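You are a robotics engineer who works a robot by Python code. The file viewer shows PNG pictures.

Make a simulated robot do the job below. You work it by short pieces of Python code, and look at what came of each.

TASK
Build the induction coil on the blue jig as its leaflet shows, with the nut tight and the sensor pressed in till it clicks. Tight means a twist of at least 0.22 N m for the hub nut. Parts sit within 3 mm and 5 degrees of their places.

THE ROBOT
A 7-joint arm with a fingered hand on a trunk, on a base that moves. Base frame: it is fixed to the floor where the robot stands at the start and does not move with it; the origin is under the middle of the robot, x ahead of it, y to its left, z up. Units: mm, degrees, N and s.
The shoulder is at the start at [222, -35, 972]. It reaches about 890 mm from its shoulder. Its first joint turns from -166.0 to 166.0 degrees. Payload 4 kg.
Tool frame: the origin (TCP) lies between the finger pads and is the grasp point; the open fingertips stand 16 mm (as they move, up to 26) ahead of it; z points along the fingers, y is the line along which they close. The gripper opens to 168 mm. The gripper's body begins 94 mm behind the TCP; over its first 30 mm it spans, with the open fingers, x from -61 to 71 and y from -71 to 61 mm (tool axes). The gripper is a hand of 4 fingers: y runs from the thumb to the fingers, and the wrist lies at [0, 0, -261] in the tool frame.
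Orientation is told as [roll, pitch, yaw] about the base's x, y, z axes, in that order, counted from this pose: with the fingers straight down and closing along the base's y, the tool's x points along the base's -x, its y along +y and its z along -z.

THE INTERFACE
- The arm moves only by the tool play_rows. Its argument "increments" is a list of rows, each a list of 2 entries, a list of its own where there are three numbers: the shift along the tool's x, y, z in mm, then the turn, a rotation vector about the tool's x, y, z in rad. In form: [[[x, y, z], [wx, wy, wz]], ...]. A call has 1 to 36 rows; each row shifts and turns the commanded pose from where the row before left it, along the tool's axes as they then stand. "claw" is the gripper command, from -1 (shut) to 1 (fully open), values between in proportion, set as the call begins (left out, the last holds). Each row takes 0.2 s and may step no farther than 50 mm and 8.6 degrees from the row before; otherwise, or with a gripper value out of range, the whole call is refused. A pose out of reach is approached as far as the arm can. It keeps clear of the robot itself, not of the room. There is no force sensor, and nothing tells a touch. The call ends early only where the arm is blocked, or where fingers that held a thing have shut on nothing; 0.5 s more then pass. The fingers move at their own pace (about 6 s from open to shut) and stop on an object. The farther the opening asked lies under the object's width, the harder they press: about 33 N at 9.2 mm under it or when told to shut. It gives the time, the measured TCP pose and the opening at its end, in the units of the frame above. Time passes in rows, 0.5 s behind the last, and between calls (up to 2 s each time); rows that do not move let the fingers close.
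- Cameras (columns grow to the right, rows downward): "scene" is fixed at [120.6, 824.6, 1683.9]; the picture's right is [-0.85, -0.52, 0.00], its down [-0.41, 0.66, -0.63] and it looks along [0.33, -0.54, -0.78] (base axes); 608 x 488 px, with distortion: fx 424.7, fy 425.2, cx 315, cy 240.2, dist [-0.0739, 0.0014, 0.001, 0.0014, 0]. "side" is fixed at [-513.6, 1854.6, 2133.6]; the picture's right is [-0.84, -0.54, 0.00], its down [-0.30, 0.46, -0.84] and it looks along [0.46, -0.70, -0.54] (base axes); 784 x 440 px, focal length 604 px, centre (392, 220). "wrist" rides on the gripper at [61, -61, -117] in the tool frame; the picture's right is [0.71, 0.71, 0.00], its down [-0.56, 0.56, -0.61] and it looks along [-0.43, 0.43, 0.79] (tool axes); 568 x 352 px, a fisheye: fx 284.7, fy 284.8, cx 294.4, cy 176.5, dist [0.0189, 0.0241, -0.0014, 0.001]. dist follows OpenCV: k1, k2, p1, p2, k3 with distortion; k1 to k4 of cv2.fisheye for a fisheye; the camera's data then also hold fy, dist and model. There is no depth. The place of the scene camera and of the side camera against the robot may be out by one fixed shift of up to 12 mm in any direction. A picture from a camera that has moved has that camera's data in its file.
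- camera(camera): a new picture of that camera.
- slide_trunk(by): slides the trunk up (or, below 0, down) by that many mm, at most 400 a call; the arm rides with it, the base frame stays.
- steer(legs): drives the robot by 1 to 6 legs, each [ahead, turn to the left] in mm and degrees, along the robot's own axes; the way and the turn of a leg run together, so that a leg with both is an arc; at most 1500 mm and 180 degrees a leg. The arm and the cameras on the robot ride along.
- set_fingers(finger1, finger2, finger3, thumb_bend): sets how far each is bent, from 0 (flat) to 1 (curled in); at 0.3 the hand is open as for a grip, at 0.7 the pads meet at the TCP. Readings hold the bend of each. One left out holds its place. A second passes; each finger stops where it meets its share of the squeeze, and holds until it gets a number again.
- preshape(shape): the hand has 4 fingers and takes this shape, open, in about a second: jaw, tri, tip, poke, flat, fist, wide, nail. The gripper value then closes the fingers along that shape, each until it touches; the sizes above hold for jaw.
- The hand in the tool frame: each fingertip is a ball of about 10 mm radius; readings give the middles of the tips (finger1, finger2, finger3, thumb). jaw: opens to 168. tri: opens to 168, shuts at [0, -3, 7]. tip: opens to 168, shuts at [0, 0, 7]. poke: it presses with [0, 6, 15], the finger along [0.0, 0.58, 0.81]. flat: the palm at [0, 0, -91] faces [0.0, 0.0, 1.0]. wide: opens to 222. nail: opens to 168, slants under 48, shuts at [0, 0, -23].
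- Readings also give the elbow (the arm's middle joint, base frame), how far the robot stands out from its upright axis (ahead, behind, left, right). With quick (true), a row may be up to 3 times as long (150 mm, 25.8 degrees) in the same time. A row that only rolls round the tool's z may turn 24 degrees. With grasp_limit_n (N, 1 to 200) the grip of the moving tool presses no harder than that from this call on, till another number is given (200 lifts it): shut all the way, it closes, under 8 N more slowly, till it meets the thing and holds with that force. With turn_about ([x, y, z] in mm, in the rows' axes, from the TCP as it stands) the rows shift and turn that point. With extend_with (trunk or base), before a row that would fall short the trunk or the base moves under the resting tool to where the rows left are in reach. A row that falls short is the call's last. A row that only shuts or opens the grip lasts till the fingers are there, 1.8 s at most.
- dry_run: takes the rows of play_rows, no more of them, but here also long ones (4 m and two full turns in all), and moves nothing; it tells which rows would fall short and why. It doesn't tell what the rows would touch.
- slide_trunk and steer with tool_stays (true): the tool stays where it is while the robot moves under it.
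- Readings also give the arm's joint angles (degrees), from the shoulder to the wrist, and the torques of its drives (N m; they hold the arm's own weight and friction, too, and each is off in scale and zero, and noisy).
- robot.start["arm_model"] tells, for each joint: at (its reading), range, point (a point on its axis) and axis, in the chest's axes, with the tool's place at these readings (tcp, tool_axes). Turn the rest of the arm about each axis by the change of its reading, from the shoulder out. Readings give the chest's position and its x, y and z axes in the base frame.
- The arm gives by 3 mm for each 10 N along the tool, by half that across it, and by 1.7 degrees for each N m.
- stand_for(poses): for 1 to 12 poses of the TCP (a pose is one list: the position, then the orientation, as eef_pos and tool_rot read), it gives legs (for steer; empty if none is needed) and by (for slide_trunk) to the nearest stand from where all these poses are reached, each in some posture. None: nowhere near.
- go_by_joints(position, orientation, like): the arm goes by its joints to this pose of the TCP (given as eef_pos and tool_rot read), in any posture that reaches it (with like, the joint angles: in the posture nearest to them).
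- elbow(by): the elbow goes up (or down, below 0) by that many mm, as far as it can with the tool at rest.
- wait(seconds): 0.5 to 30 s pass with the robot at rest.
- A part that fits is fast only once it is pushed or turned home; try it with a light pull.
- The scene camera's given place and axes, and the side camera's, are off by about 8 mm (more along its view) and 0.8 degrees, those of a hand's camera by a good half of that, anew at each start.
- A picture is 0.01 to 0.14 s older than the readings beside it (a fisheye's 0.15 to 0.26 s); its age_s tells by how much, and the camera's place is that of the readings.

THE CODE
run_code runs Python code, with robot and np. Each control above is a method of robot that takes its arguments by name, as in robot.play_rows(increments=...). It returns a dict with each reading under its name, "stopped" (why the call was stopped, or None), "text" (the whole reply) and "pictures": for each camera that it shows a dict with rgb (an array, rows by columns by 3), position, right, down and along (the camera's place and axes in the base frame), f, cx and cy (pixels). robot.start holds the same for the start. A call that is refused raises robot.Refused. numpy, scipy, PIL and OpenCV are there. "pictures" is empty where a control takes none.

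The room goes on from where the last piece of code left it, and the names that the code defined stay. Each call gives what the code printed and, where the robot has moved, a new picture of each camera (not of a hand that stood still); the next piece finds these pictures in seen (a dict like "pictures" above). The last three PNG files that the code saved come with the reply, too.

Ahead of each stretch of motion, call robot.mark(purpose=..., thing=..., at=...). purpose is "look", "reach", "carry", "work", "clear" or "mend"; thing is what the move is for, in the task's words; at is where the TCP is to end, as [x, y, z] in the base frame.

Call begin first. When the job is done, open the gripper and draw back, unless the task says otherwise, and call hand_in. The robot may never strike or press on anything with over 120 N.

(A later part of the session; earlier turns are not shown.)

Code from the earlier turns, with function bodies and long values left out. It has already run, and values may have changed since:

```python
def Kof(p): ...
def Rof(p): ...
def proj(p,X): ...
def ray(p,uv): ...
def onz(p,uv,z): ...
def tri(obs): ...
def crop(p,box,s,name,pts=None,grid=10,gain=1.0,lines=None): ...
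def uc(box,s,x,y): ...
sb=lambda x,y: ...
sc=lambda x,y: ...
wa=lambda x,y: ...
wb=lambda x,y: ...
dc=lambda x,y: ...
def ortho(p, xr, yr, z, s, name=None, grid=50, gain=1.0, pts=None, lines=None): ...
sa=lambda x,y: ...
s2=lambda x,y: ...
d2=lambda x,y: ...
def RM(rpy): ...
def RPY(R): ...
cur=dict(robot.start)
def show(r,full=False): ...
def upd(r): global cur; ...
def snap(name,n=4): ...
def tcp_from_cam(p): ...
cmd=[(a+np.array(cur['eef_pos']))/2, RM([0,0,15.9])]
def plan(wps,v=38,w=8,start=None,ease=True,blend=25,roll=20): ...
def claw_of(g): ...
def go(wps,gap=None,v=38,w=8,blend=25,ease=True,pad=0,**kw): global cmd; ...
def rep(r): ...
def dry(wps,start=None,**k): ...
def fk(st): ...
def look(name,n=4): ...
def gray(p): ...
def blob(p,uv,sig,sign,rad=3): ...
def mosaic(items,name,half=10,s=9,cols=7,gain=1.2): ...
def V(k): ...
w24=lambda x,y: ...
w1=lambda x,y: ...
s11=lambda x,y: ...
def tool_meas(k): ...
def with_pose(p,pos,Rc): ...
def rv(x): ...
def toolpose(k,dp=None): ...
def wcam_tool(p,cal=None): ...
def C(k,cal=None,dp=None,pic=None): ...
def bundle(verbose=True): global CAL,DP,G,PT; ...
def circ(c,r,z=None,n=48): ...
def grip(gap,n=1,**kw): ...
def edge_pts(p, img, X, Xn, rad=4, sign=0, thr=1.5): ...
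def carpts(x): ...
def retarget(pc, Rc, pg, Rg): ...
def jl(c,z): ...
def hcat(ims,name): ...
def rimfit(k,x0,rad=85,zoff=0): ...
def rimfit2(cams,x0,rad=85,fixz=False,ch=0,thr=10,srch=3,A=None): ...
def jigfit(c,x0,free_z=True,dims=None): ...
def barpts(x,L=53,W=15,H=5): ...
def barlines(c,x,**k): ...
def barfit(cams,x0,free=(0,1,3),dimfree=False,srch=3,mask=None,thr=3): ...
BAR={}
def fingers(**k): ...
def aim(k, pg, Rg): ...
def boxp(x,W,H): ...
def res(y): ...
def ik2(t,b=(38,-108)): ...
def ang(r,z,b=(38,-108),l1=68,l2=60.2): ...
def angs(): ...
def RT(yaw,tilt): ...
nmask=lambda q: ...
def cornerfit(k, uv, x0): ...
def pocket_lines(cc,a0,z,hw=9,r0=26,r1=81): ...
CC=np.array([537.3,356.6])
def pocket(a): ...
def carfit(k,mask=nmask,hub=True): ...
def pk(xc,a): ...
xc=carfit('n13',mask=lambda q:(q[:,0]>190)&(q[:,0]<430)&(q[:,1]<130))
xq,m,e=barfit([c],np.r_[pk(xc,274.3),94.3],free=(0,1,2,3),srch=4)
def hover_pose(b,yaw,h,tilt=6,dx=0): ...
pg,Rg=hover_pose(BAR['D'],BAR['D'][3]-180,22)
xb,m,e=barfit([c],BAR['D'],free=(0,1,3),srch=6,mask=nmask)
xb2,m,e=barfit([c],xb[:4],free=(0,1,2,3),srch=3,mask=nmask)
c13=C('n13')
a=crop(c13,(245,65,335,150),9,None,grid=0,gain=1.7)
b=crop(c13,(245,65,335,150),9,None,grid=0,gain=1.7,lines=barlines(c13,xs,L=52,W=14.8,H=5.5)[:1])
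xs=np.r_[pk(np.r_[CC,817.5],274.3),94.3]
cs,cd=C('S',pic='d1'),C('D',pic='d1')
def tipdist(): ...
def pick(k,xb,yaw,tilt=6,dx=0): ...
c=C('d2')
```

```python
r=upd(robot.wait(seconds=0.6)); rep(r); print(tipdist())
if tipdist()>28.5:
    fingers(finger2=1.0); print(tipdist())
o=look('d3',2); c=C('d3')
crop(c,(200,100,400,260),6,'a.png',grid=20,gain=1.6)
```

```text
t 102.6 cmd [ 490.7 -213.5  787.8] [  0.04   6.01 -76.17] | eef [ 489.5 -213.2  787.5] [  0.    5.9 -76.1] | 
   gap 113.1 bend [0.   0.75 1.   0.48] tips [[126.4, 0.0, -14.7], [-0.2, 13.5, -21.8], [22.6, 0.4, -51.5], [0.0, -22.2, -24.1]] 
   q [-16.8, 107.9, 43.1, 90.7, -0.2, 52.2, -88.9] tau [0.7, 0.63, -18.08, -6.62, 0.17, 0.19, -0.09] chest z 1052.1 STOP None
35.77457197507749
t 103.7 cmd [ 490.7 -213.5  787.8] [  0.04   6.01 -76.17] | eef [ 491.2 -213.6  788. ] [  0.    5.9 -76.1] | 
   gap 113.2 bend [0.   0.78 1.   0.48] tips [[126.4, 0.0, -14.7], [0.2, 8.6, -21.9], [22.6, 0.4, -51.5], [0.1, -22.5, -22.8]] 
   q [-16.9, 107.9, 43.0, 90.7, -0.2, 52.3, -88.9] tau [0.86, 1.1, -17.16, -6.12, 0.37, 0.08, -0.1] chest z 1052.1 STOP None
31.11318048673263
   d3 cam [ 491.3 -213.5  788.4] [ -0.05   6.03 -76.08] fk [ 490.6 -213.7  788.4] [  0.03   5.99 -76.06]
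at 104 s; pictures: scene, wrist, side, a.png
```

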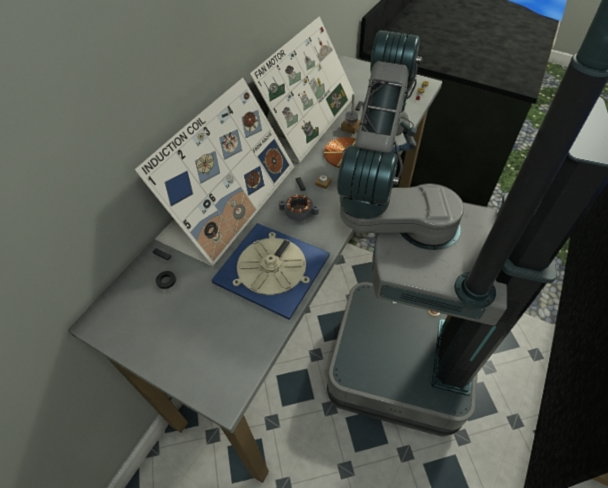

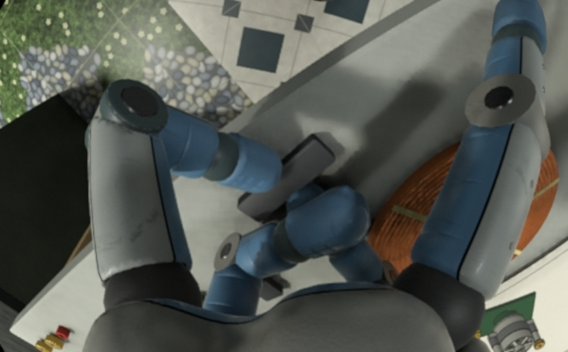

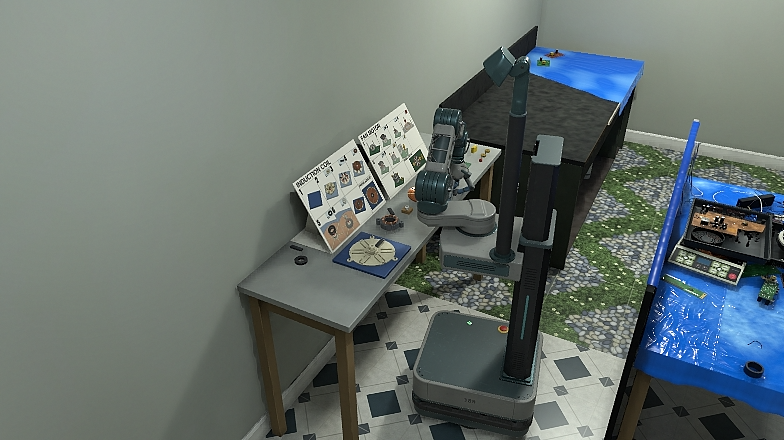

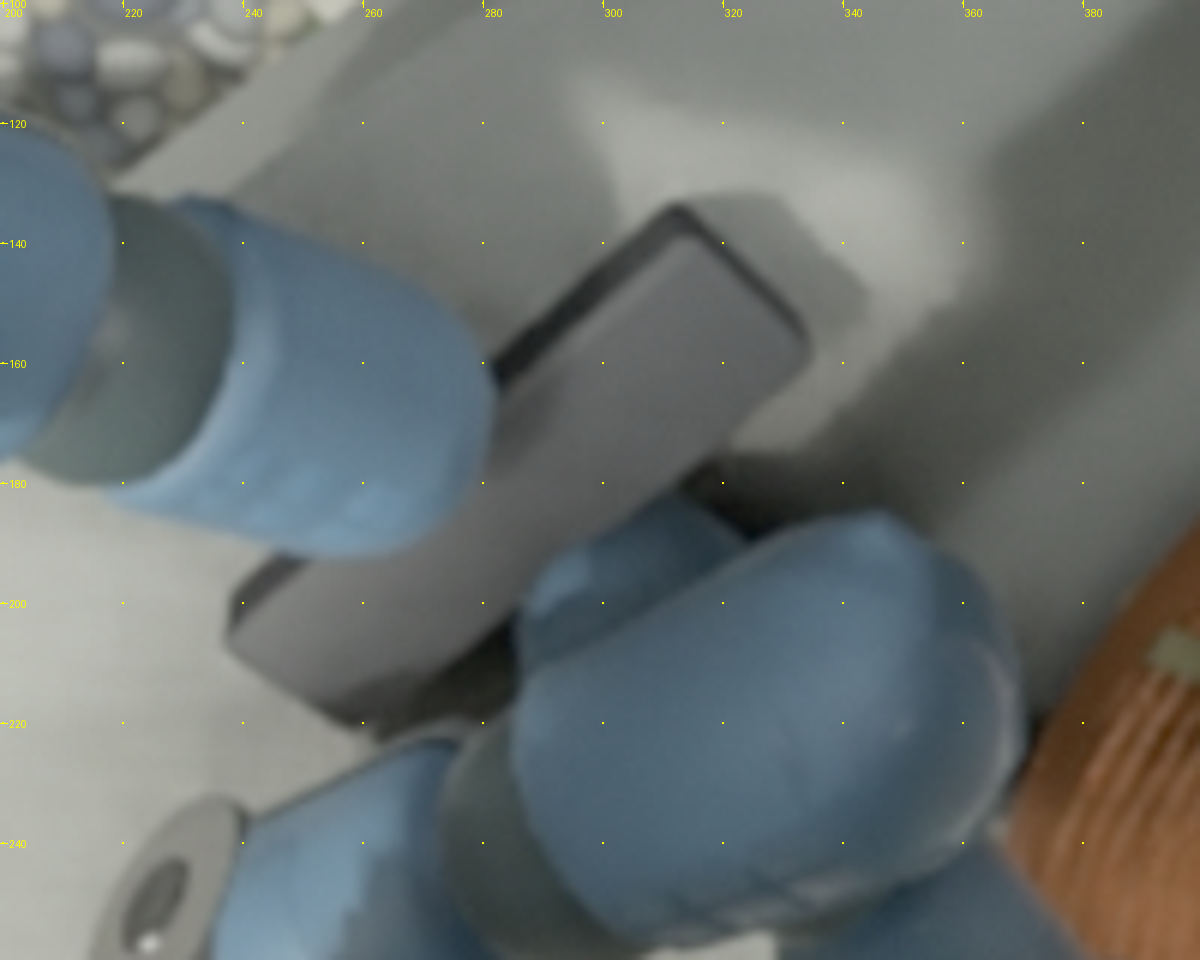

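```python
def squeeze(n=4,lim=28.0):
    for i in range(n):
        if tipdist()<lim: break
        r=upd(robot.set_fingers(finger2=1.0)); print('  sq',round(tipdist(),1),r['fingertips'][1],r['fingertips'][3],r['eef_pos'],r['joint torques'])
squeeze(2)
robot.mark(purpose='carry',thing='ferrite bar',at=[497,320,814])
go([(cmd[0]+[0,0,22],None)],v=8); print(tipdist())
o=look('d4',3); c=C('d4')
crop(c,(200,100,400,260),6,'a.png',grid=10,gain=1.6)
```

```text
sq 28.2 [0.6, 5.0, -21.0] [0.8, -23.2, -22.3] [492.2, -213.3, 789.3] [1.65, 1.88, -15.31, -5.22, 0.75, -0.02, -0.09]
  sq 27.0 [0.6, 3.2, -20.3] [0.0, -23.8, -21.0] [491.6, -213.7, 791.0] [2.25, 2.56, -13.89, -4.48, 1.1, -0.12, -0.09]
t 106.9 cmd [ 490.7 -213.5  809.8] [  0.04   6.01 -76.17] | eef [ 489.3 -213.5  808.5] [  0.1   6.  -76.1] | 
   gap 113.2 bend [0.   0.82 1.   0.49] tips [[126.4, 0.0, -14.7], [-0.6, -4.8, -17.7], [22.6, 0.4, -51.5], [0.6, -20.9, -23.4]] 
   q [-16.7, 107.8, 40.3, 90.9, -0.2, 54.9, -88.9] tau [0.79, -0.3, -18.92, -7.97, -0.11, 0.25, -0.07] chest z 1052.1 STOP None
17.121331723905122
   d4 cam [ 489.9 -212.   809. ] [ -0.05   6.02 -76.17] fk [ 489.9 -213.3  808.1] [  0.02   6.1  -76.16]
at 107 s; pictures: scene, wrist, side, a.png
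```

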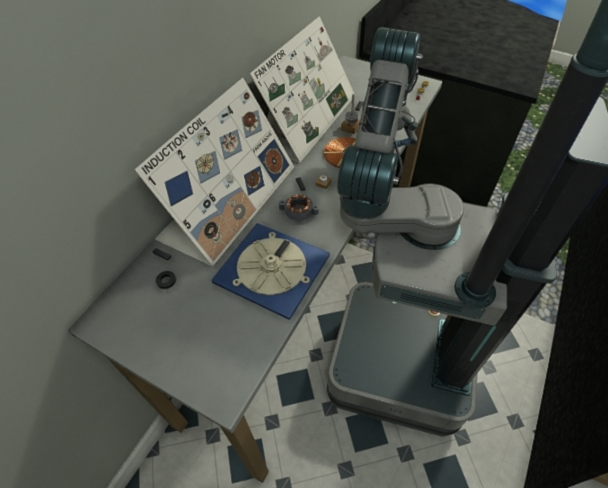

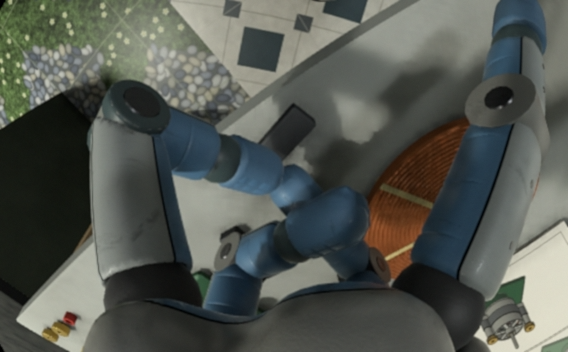

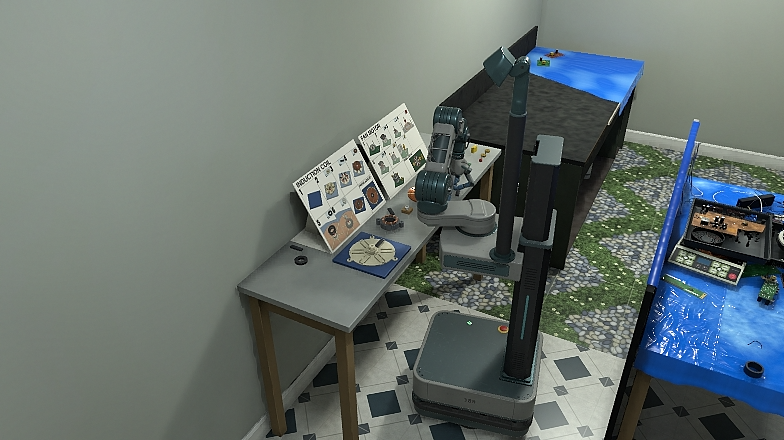

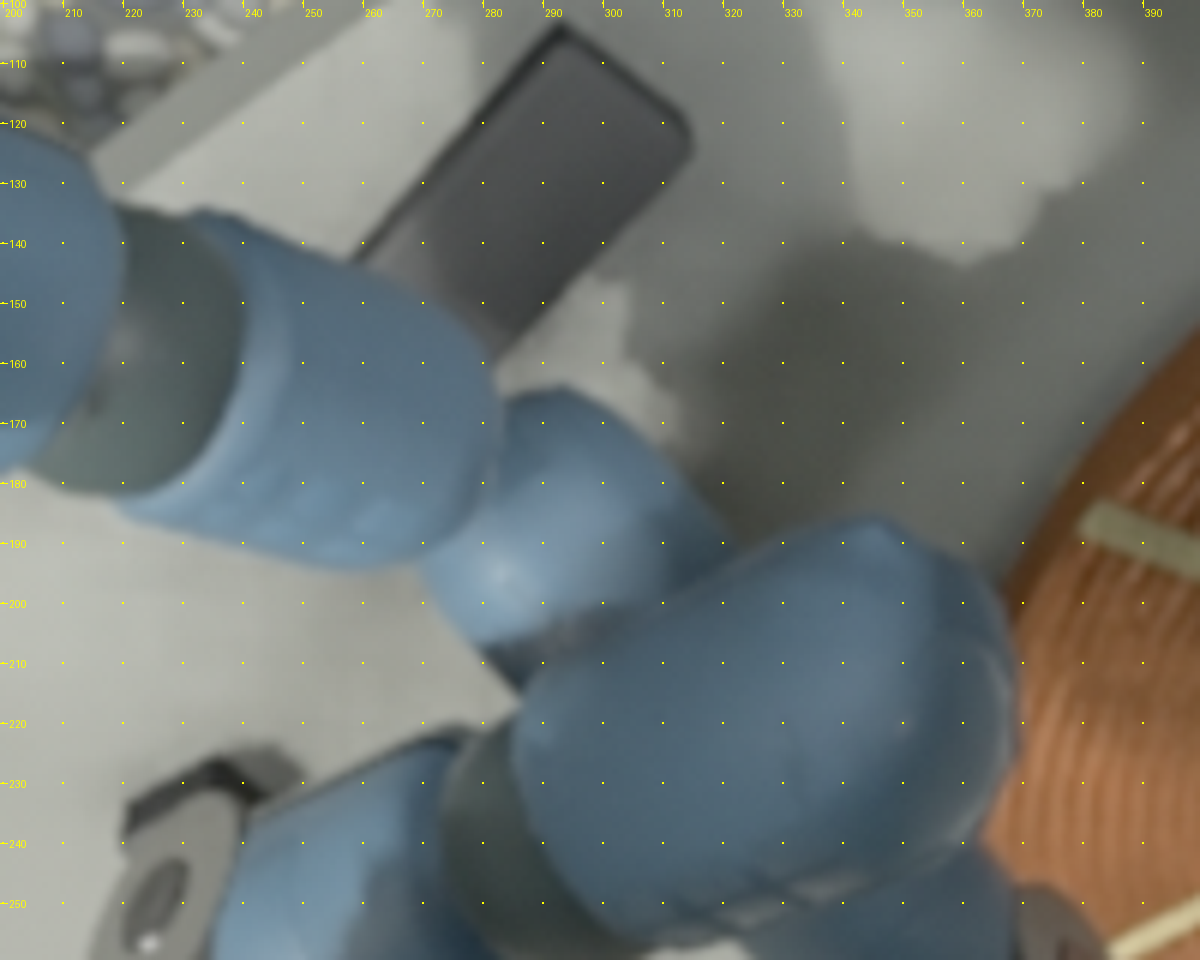

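```python
robot.mark(purpose='mend',thing='ferrite bar',at=[486,-214,788])
xb,m,e=barfit([c],[478,-218,801,106],free=(0,1,3),srch=8,mask=lambda q:q[:,1]<142); print(xb.round(2),m,e)
def RT(yaw,tilt=6,roll=0): return RM([0,0,yaw])@rv([0,tilt,0])@rv([-roll,0,0])
print(RT(-77,6,5)@[0,-20,0])
def hover_pose(b,yaw,h,tilt=6,dx=0,roll=5,ty=None):
    t=np.array(cur['fingertips']); Rg=RT(yaw,tilt,roll); th=np.array([dx,t[3,1] if ty is None else ty,-23.6]); ey=RM([0,0,yaw])[:,1]
    return np.r_[b[:2],b[2]+10.3+h]-17.2*ey-Rg@th,Rg
def reset_nail(dxy=(0,0),h=45):
    go([(cmd[0]+[dxy[0],dxy[1],h],None)],gap=20,v=25)
    fingers(finger1=0.0,finger3=1.0)
reset_nail()
```

```text
[ 476.   -218.51  801.    108.64    0.      0.     52.     14.8     5.5 ] 26 0.09445947275445568
[-19.45423308  -4.30436574  -1.73356589]
t 107.8 cmd [ 490.7 -213.5  854.8] [  0.04   6.01 -76.17] | eef [ 491.3 -212.7  853.6] [  0.    5.8 -76.1] | 
   gap 20.6 bend [0.05 0.73 0.06 0.5 ] tips [[124.5, 0.5, -13.4], [-0.3, 19.1, -22.8], [-122.1, -0.7, -11.1], [0.3, -20.1, -24.1]] 
   q [-15.8, 107.0, 34.5, 90.4, -0.2, 61.1, -89.0] tau [0.83, -0.28, -18.06, -8.48, -0.08, 0.25, -0.12] chest z 1052.1 STOP None
t 109.1 cmd [ 490.7 -213.5  854.8] [  0.04   6.01 -76.17] | eef [ 491.2 -212.6  853.1] [  0.    5.9 -76.1] | 
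   gap 112.8 bend [0.   0.73 0.41 0.5 ] tips [[126.2, 0.2, -15.1], [-0.7, 20.4, -23.2], [-69.2, -0.6, 14.0], [0.3, -20.1, -24.1]] 
   q [-15.8, 107.0, 34.6, 90.4, -0.2, 61.1, -89.0] tau [0.19, 0.23, -18.52, -8.12, -0.05, 0.16, -0.09] chest z 1052.1 STOP None
at 109 s; pictures: scene, wrist, side
```

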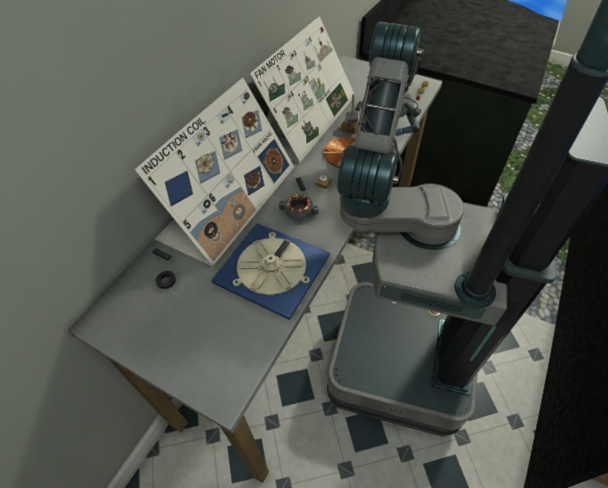

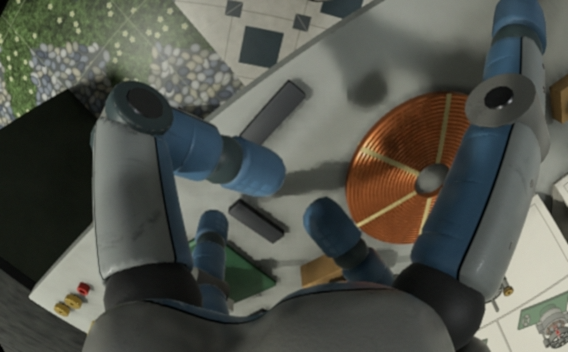

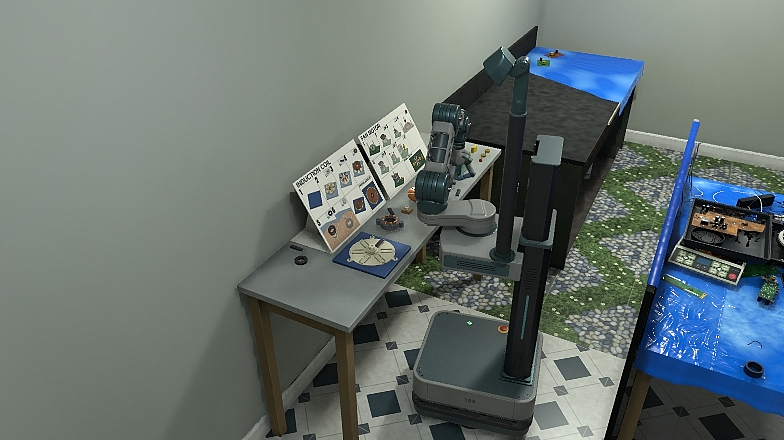

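```python
pg,Rg=hover_pose(xb,xb[3]-180,22)
robot.mark(purpose='reach',thing='ferrite bar',at=(pg-[0,0,22]).round().tolist())
go([(pg+[0,0,28],Rg),(pg,None)],v=6,w=.8,blend=8)
o=look('d5',3); c=C('d5')
xb,m,e=barfit([c],xb[:4],free=(0,1,3),srch=6,mask=nmask); print(xb.round(2),m,e)
assert cur['bend'][2]>0.93 and m>20
def pick(k,xb,yaw,tilt=6,dx=0,roll=5):
    pg,Rg=hover_pose(xb,yaw,-0.8,tilt,dx,roll); pg,Rg=aim(k,pg,Rg)
    go([(pg+[0,0,9],Rg),(pg,None)],v=8,blend=4,grasp_limit_n=45)
pick('d5',xb,xb[3]-180)
squeeze(2,29.0)
o=look('d6',2); c=C('d6')
crop(c,(200,100,400,260),6,'a.png',grid=20,gain=1.6)
```

```text
t 112.4 cmd [ 479.9 -214.8  811.7] [  5.     6.   -71.36] | eef [ 480.3 -214.6  811.5] [  5.3   6.1 -71.3] | 
   gap 112.9 bend [0.   0.73 0.98 0.5 ] tips [[126.2, 0.2, -15.1], [-0.7, 20.4, -23.2], [24.1, 0.8, -48.0], [0.3, -20.1, -24.1]] 
   q [-16.2, 112.8, 40.5, 90.3, -7.6, 55.9, -93.1] tau [-0.14, 0.59, -19.34, -7.23, -0.2, 0.04, -0.06] chest z 1052.3 STOP None
   d5 cam [ 480.1 -215.4  810.7] [  5.47   6.16 -71.33] fk [ 480.3 -214.5  811.1] [  5.34   6.11 -71.28]
[ 476.1  -218.35  801.    107.69    0.      0.     52.     14.8     5.5 ] 29 0.1922632965029522
t 113.5 cmd [ 479.7 -214.7  789.4] [  4.63   5.88 -72.37] | eef [ 480.  -213.7  788.5] [  4.9   6.1 -72.4] | 
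   gap 112.9 bend [0.   0.73 1.   0.5 ] tips [[126.2, 0.2, -15.1], [-0.7, 20.4, -23.2], [23.8, -0.2, -52.0], [0.3, -20.1, -24.1]] 
   q [-16.3, 112.5, 43.1, 91.0, -6.5, 52.5, -92.8] tau [-0.6, 0.66, -19.56, -6.93, -0.25, 0.12, -0.04] chest z 1052.5 STOP None
  sq 27.9 [-0.3, 6.6, -21.8] [0.1, -21.3, -23.0] [478.8, -213.8, 790.1] [0.32, 0.72, -18.08, -6.81, 0.31, 0.18, -0.07]
   d6 cam [ 480.3 -214.3  790.3] [  4.77   6.04 -72.35] fk [ 480.4 -213.5  789.6] [  4.82   6.07 -72.41]
at 115 s; pictures: scene, wrist, side, a.png
```

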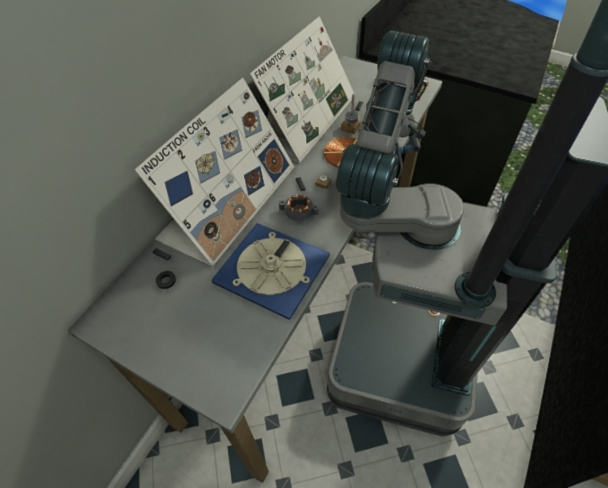

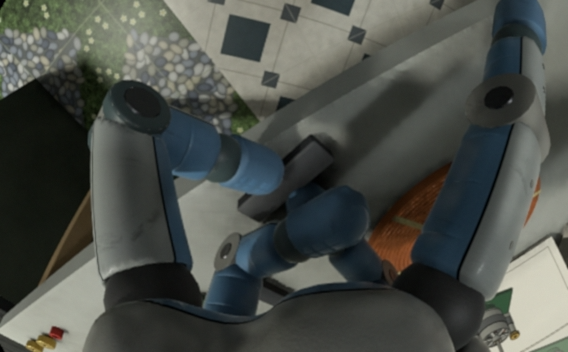

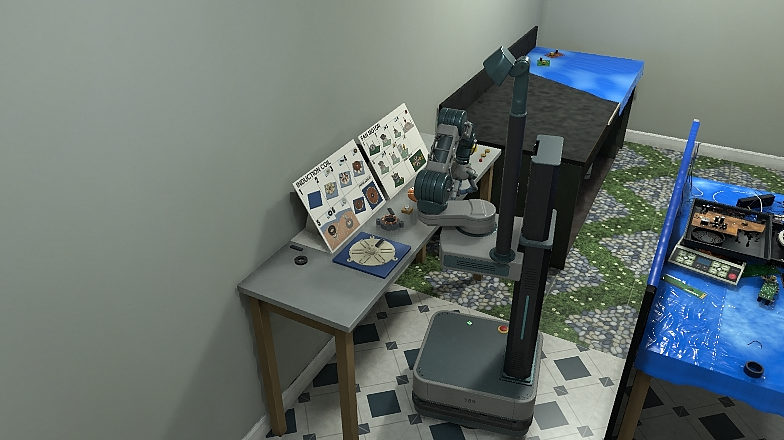

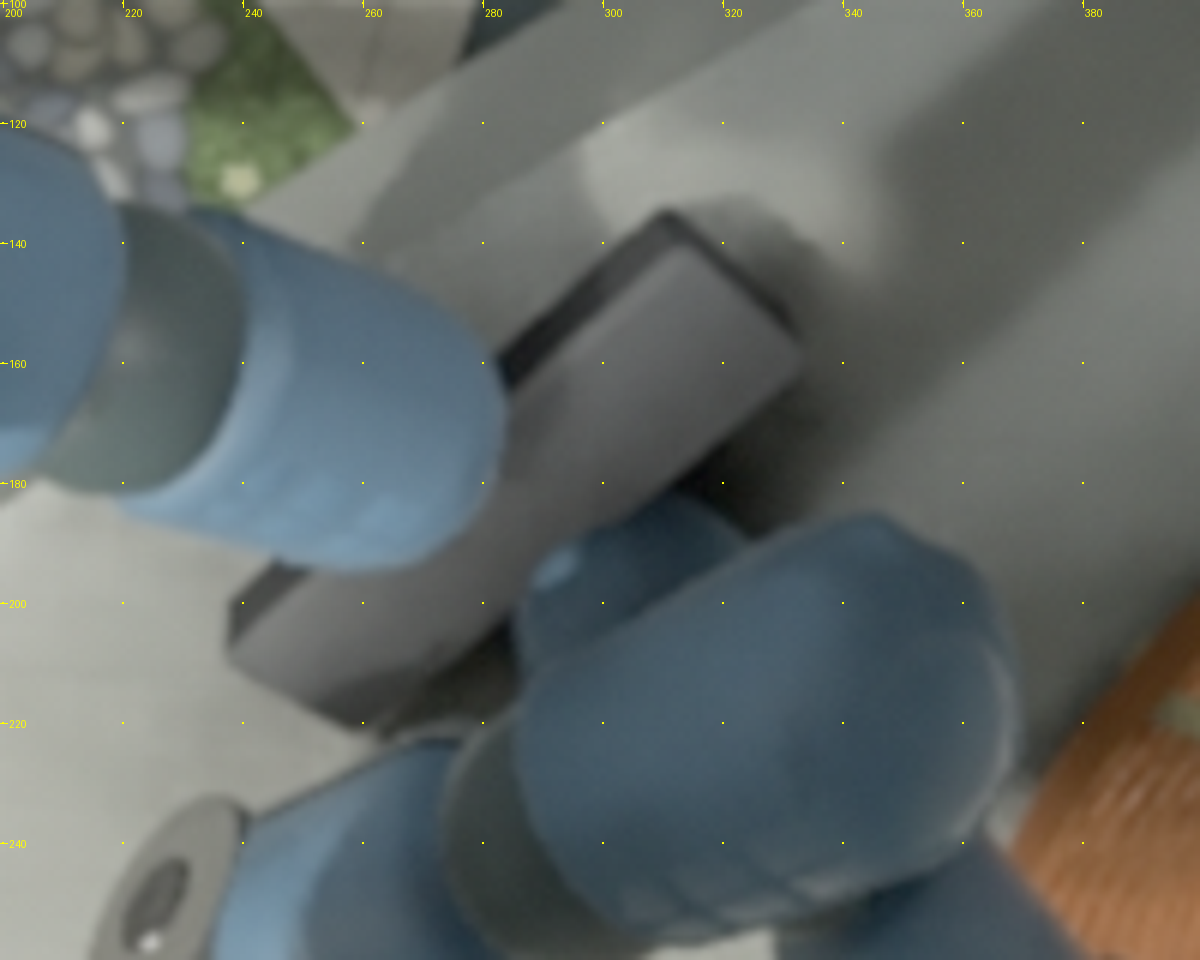

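```python
squeeze(1,20)
robot.mark(purpose='carry',thing='ferrite bar',at=[497,320,814])
go([(cmd[0]+[0,0,22],None)],v=7); print(tipdist())
o=look('d7',3); c=C('d7')
crop(c,(200,100,400,260),6,'a.png',grid=10,gain=1.6)
```

```text
sq 27.2 [-0.2, 4.4, -19.3] [0.0, -22.7, -21.5] [480.2, -214.5, 792.0] [1.79, 2.15, -15.22, -5.44, 0.92, -0.11, -0.06]
t 116.7 cmd [ 479.7 -214.7  811.4] [  4.63   5.88 -72.37] | eef [ 479.3 -214.4  808.9] [  4.9   6.  -72.5] | 
   gap 113.0 bend [0.   0.81 1.   0.5 ] tips [[126.2, 0.2, -15.1], [0.7, -3.6, -17.6], [23.8, -0.2, -52.0], [-0.1, -20.8, -23.5]] 
   q [-16.2, 112.6, 40.1, 91.3, -6.9, 55.1, -92.4] tau [0.59, -0.06, -18.99, -7.88, -0.31, 0.29, -0.05] chest z 1052.5 STOP None
18.201373574541016
   d7 cam [ 478.7 -214.9  810.1] [  4.8    6.02 -72.36] fk [ 479.5 -213.   809.7] [  4.85   6.07 -72.43]
at 117 s; pictures: scene, wrist, side, a.png
```

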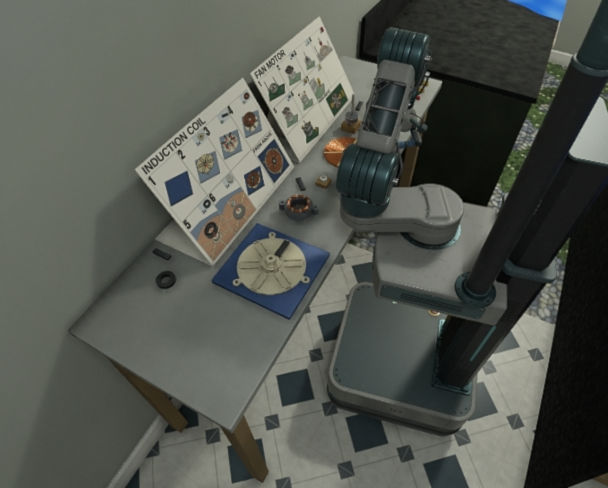

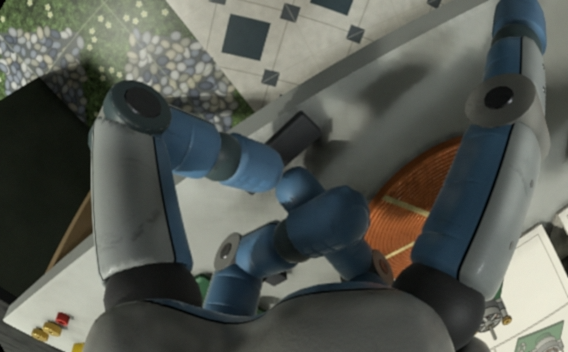

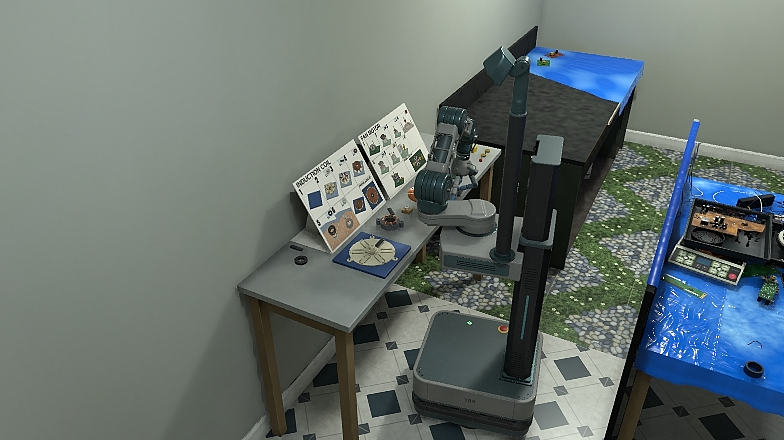

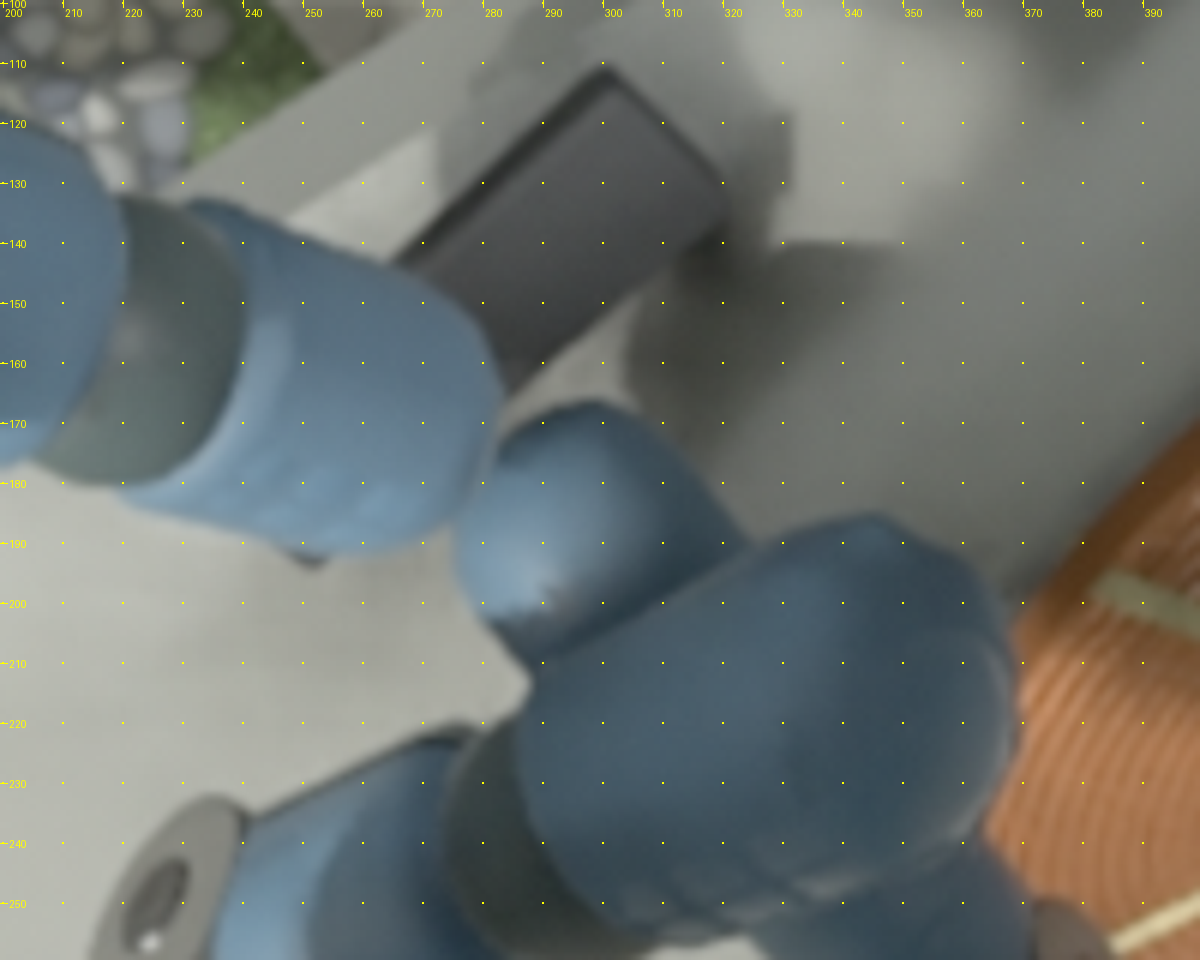

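```python
robot.mark(purpose='mend',thing='ferrite bar',at=[477,-215,789])
xb,m,e=barfit([c],[473,-219,801,106],free=(0,1,3),srch=8,mask=lambda q:q[:,1]<142); print(xb.round(2),m,e)
def reset_nail(dxy=(0,0),h=40):
    go([(cmd[0]+[dxy[0],dxy[1],h],None)],gap=17,v=25)
    fingers(finger1=0.0,finger3=1.0)
reset_nail()
pg,Rg=hover_pose(xb,xb[3]-180,22,roll=6)
go([(pg+[0,0,26],Rg),(pg,None)],v=3.2,w=.8,blend=8)
o=look('d8',3); c=C('d8')
xb,m,e=barfit([c],xb[:4],free=(0,1,3),srch=6,mask=nmask); print(xb.round(2),m,e)
crop(c,(200,80,400,240),6,'a.png',grid=20,gain=1.6,lines=barlines(c,xb[:6],L=52))
```

```text
[ 469.29 -219.96  801.    105.77    0.      0.     52.     14.8     5.5 ] 21 0.09069503137296815
t 117.6 cmd [ 479.7 -214.7  851.4] [  4.63   5.88 -72.37] | eef [ 478.3 -212.6  850.4] [  4.7   6.  -72.4] | 
   gap 16.4 bend [0.05 0.74 0.06 0.52] tips [[124.1, -0.2, -13.2], [0.4, 17.6, -23.0], [-121.8, 0.5, -10.9], [0.1, -18.0, -23.3]] 
   q [-15.3, 112.1, 34.9, 90.9, -7.9, 60.6, -91.6] tau [0.81, -0.33, -18.19, -8.47, -0.32, 0.24, -0.1] chest z 1052.5 STOP None
t 118.9 cmd [ 479.7 -214.7  851.4] [  4.63   5.88 -72.37] | eef [ 478.3 -212.6  850. ] [  4.9   6.1 -72.4] | 
   gap 113.0 bend [0.   0.74 0.41 0.52] tips [[126.0, -0.7, -15.0], [0.4, 17.6, -23.0], [-68.9, -0.1, 13.9], [0.1, -18.0, -23.3]] 
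   q [-15.2, 112.1, 35.0, 90.9, -8.0, 60.6, -91.6] tau [0.09, 0.22, -18.56, -7.99, -0.21, 0.19, -0.08] chest z 1052.5 STOP None
t 122.3 cmd [ 471.7 -216.9  811.8] [  6.     6.   -74.23] | eef [ 472.  -216.8  810. ] [  6.2   6.1 -74.1] | 
   gap 113.0 bend [0.   0.74 0.99 0.52] tips [[126.0, -0.7, -15.0], [0.4, 17.6, -23.0], [23.8, -0.3, -50.4], [0.1, -18.0, -23.3]] 
   q [-14.2, 113.1, 39.5, 92.3, -8.9, 54.8, -91.7] tau [-0.43, 0.49, -19.25, -7.24, -0.27, 0.15, -0.08] chest z 1052.5 STOP None
   d8 cam [ 472.4 -217.3  810.5] [  6.13   6.09 -74.08] fk [ 472.7 -216.5  810.8] [  6.14   6.04 -74.  ]
[ 467.69 -220.22  801.    104.98    0.      0.     52.     14.8     5.5 ] 28 0.10429227398569264
at 122 s; pictures: scene, wrist, side, a.png
```

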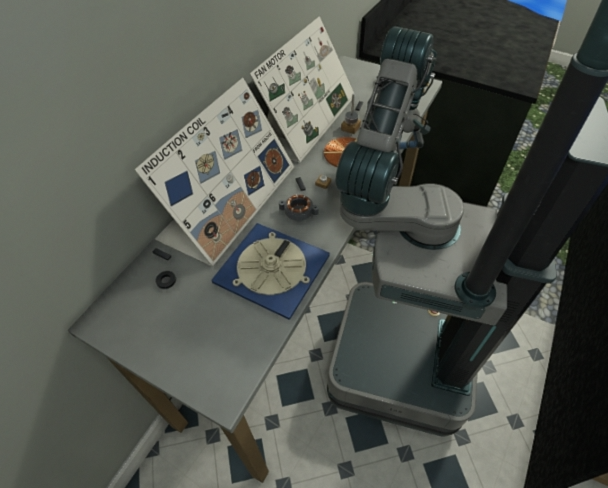

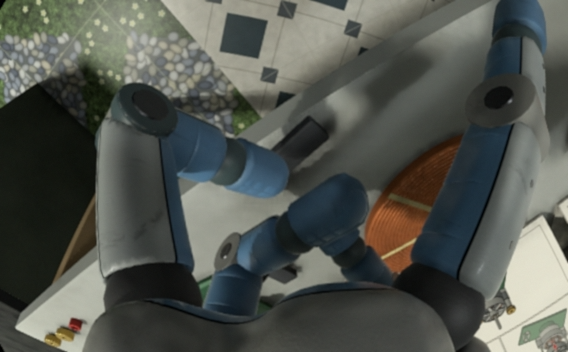

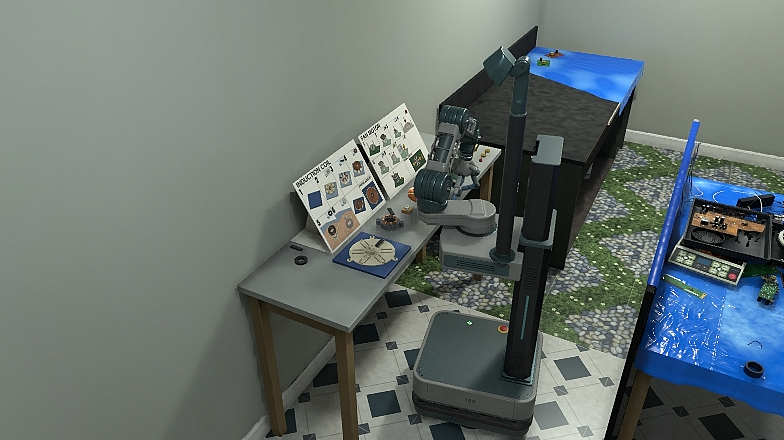

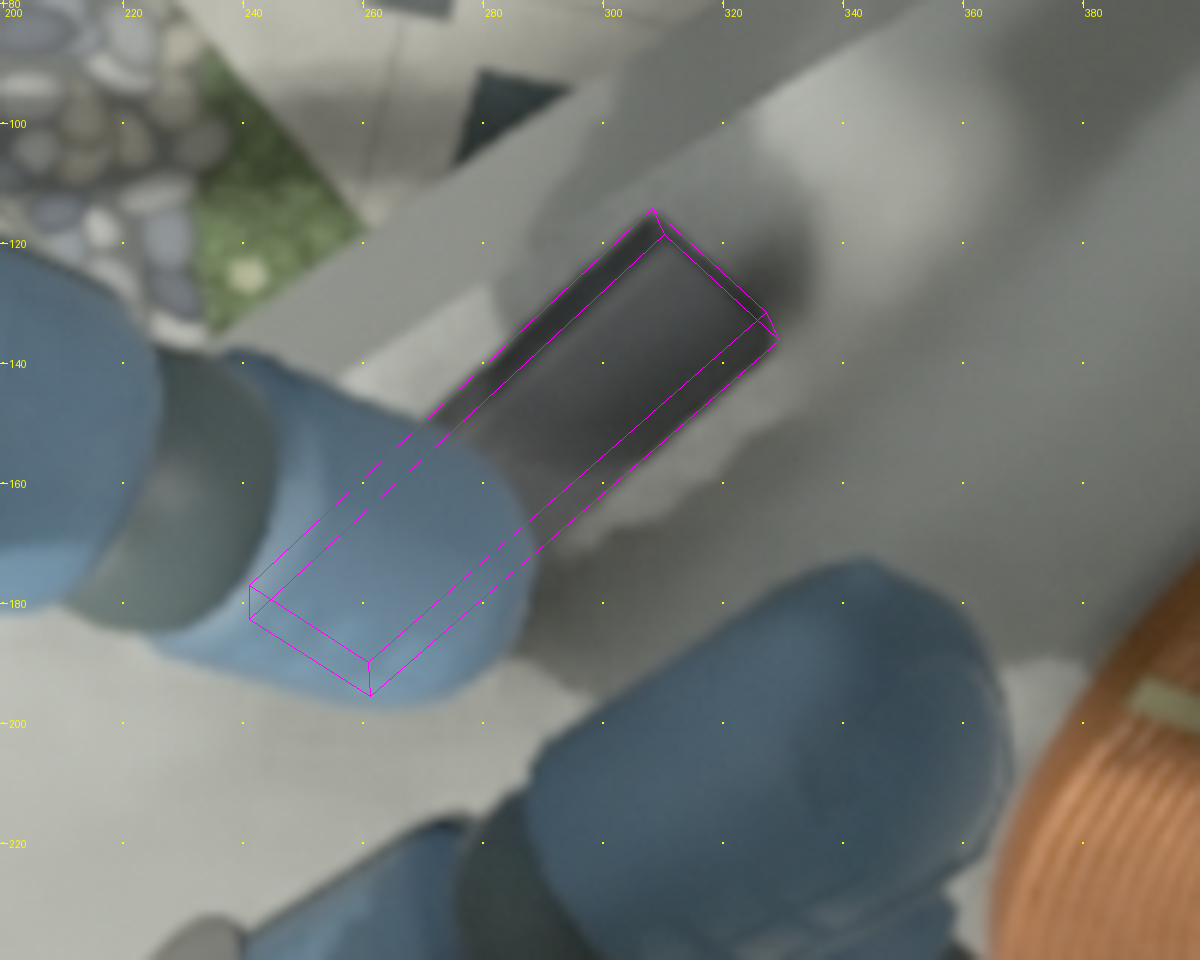

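```python
robot.mark(purpose='reach',thing='ferrite bar',at=[470,-217,789])
pick('d8',xb,xb[3]-180,roll=7)
squeeze(1,20)
o=look('d9',2); c=C('d9')
crop(c,(200,100,400,260),6,'a.png',grid=20,gain=1.6)
```

```text
t 123.6 cmd [ 469.8 -217.3  790.7] [  6.84   5.93 -75.18] | eef [ 470.  -216.6  789.1] [  6.9   6.  -75.1] | 
   gap 113.0 bend [0.   0.74 1.   0.52] tips [[126.0, -0.7, -15.0], [0.4, 17.6, -23.0], [23.9, -0.5, -51.4], [0.1, -18.0, -23.3]] 
   q [-13.6, 113.6, 42.0, 93.0, -9.7, 51.6, -91.3] tau [-0.51, 0.38, -18.89, -6.96, -0.21, 0.09, -0.11] chest z 1052.5 STOP None
  sq 27.4 [0.5, 7.9, -21.4] [-0.4, -19.4, -23.1] [470.0, -215.8, 788.9] [0.52, 0.8, -17.89, -6.65, 0.2, 0.12, -0.07]
   d9 cam [ 472.  -216.3  790.9] [  6.82   6.01 -75.15] fk [ 471.3 -216.3  790.5] [  7.01   5.98 -75.06]
at 124 s; pictures: scene, wrist, side, a.png
```

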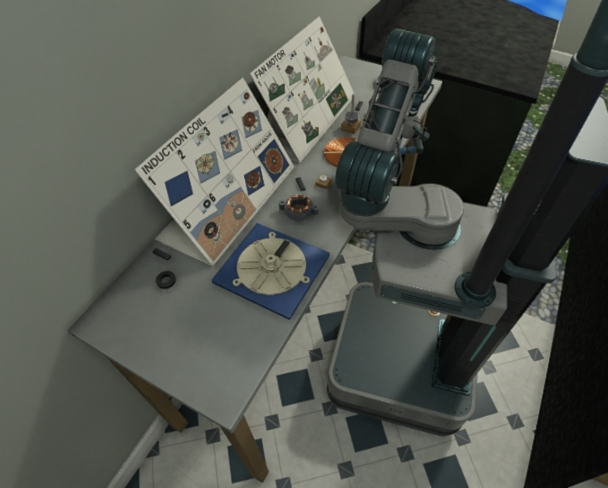

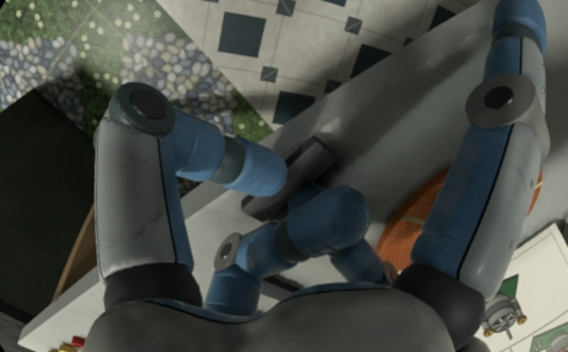

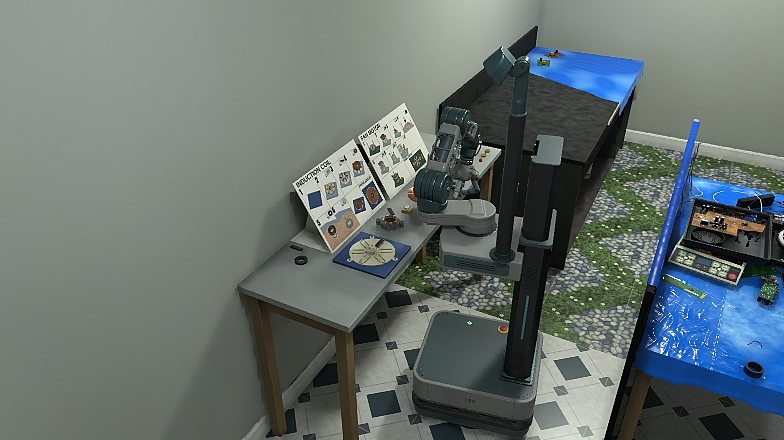

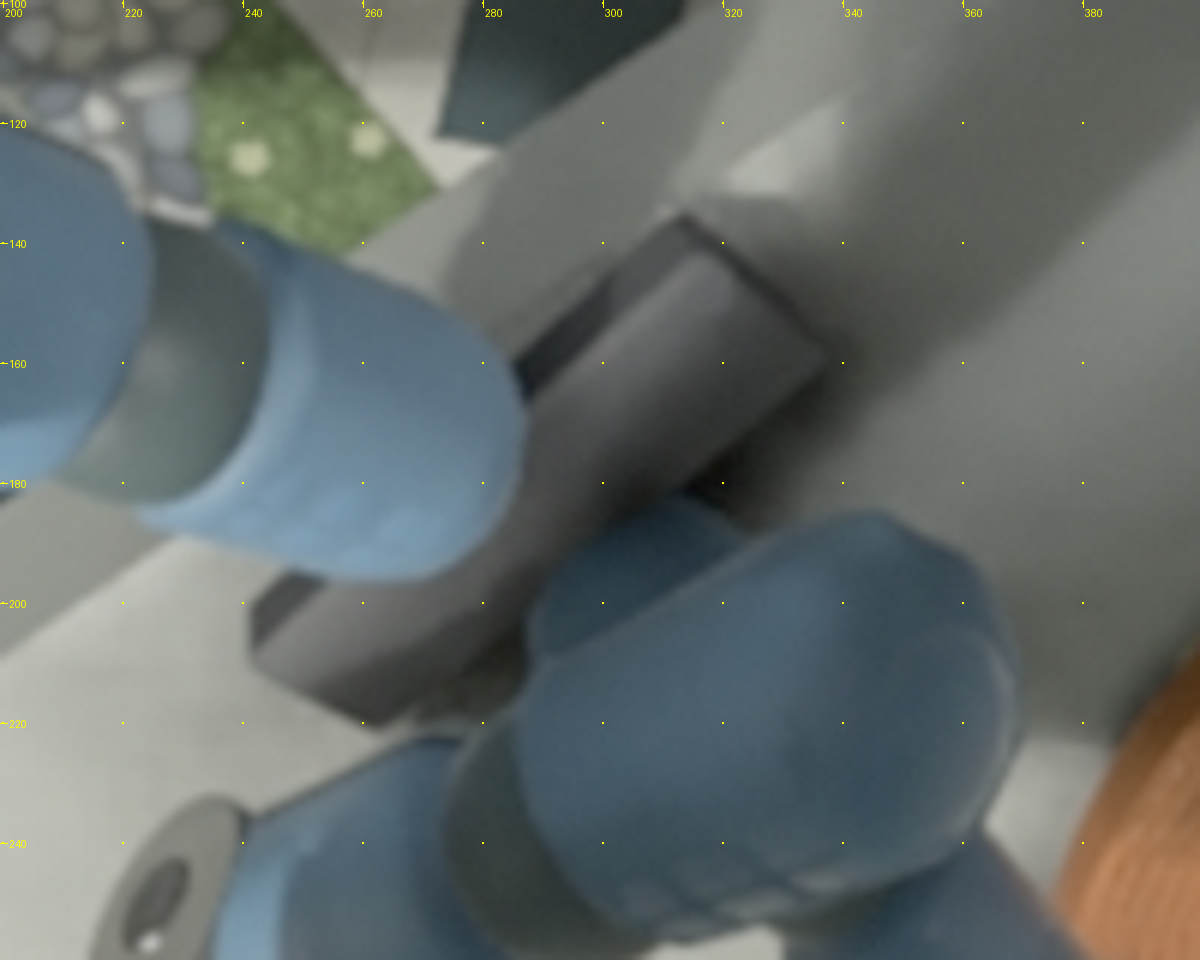

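```python
go([(cmd[0]+[0,0,.5],None)],v=2,grasp_limit_n=12)
squeeze(1,20)
robot.mark(purpose='carry',thing='ferrite bar',at=[497,320,814])
go([(cmd[0]+[0,0,20],None)],v=6); print(tipdist())
o=look('d10',3); c=C('d10')
crop(c,(200,100,400,260),6,'a.png',grid=10,gain=1.6)
```

```text
t 125.1 cmd [ 469.8 -217.3  791.2] [  6.84   5.93 -75.18] | eef [ 469.9 -216.1  789.7] [  6.8   6.  -75.1] | 
   gap 112.7 bend [0.   0.79 1.   0.5 ] tips [[126.0, -0.7, -15.0], [-0.1, 5.2, -23.0], [23.9, -0.5, -51.4], [-0.4, -19.6, -21.4]] 
   q [-13.7, 113.6, 41.8, 93.0, -9.6, 51.8, -91.3] tau [0.8, 1.8, -17.4, -5.91, 0.15, 0.0, -0.13] chest z 1052.5 STOP None
  sq 25.7 [-0.8, 6.1, -22.2] [-0.4, -19.6, -21.4] [470.2, -216.7, 791.7] [1.1, 1.23, -15.86, -5.62, 0.38, 0.14, -0.08]
t 127.4 cmd [ 469.8 -217.3  811.2] [  6.84   5.93 -75.18] | eef [ 469.8 -216.5  808.8] [  6.9   6.1 -75.1] | 
   gap 112.6 bend [0.   0.78 1.   0.51] tips [[126.0, -0.7, -15.0], [-0.1, 5.2, -19.7], [23.9, -0.5, -51.4], [-0.4, -19.6, -21.4]] 
   q [-13.4, 113.6, 39.2, 93.2, -10.2, 54.2, -90.9] tau [0.72, 0.37, -19.1, -7.82, -0.42, 0.33, -0.11] chest z 1052.5 STOP None
24.86000804505099
   d10 cam [ 469.6 -216.6  810.6] [  6.99   6.06 -75.03] fk [ 470.  -216.5  809.9] [  7.     6.   -75.11]
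at 127 s; pictures: scene, wrist, side, a.png
```

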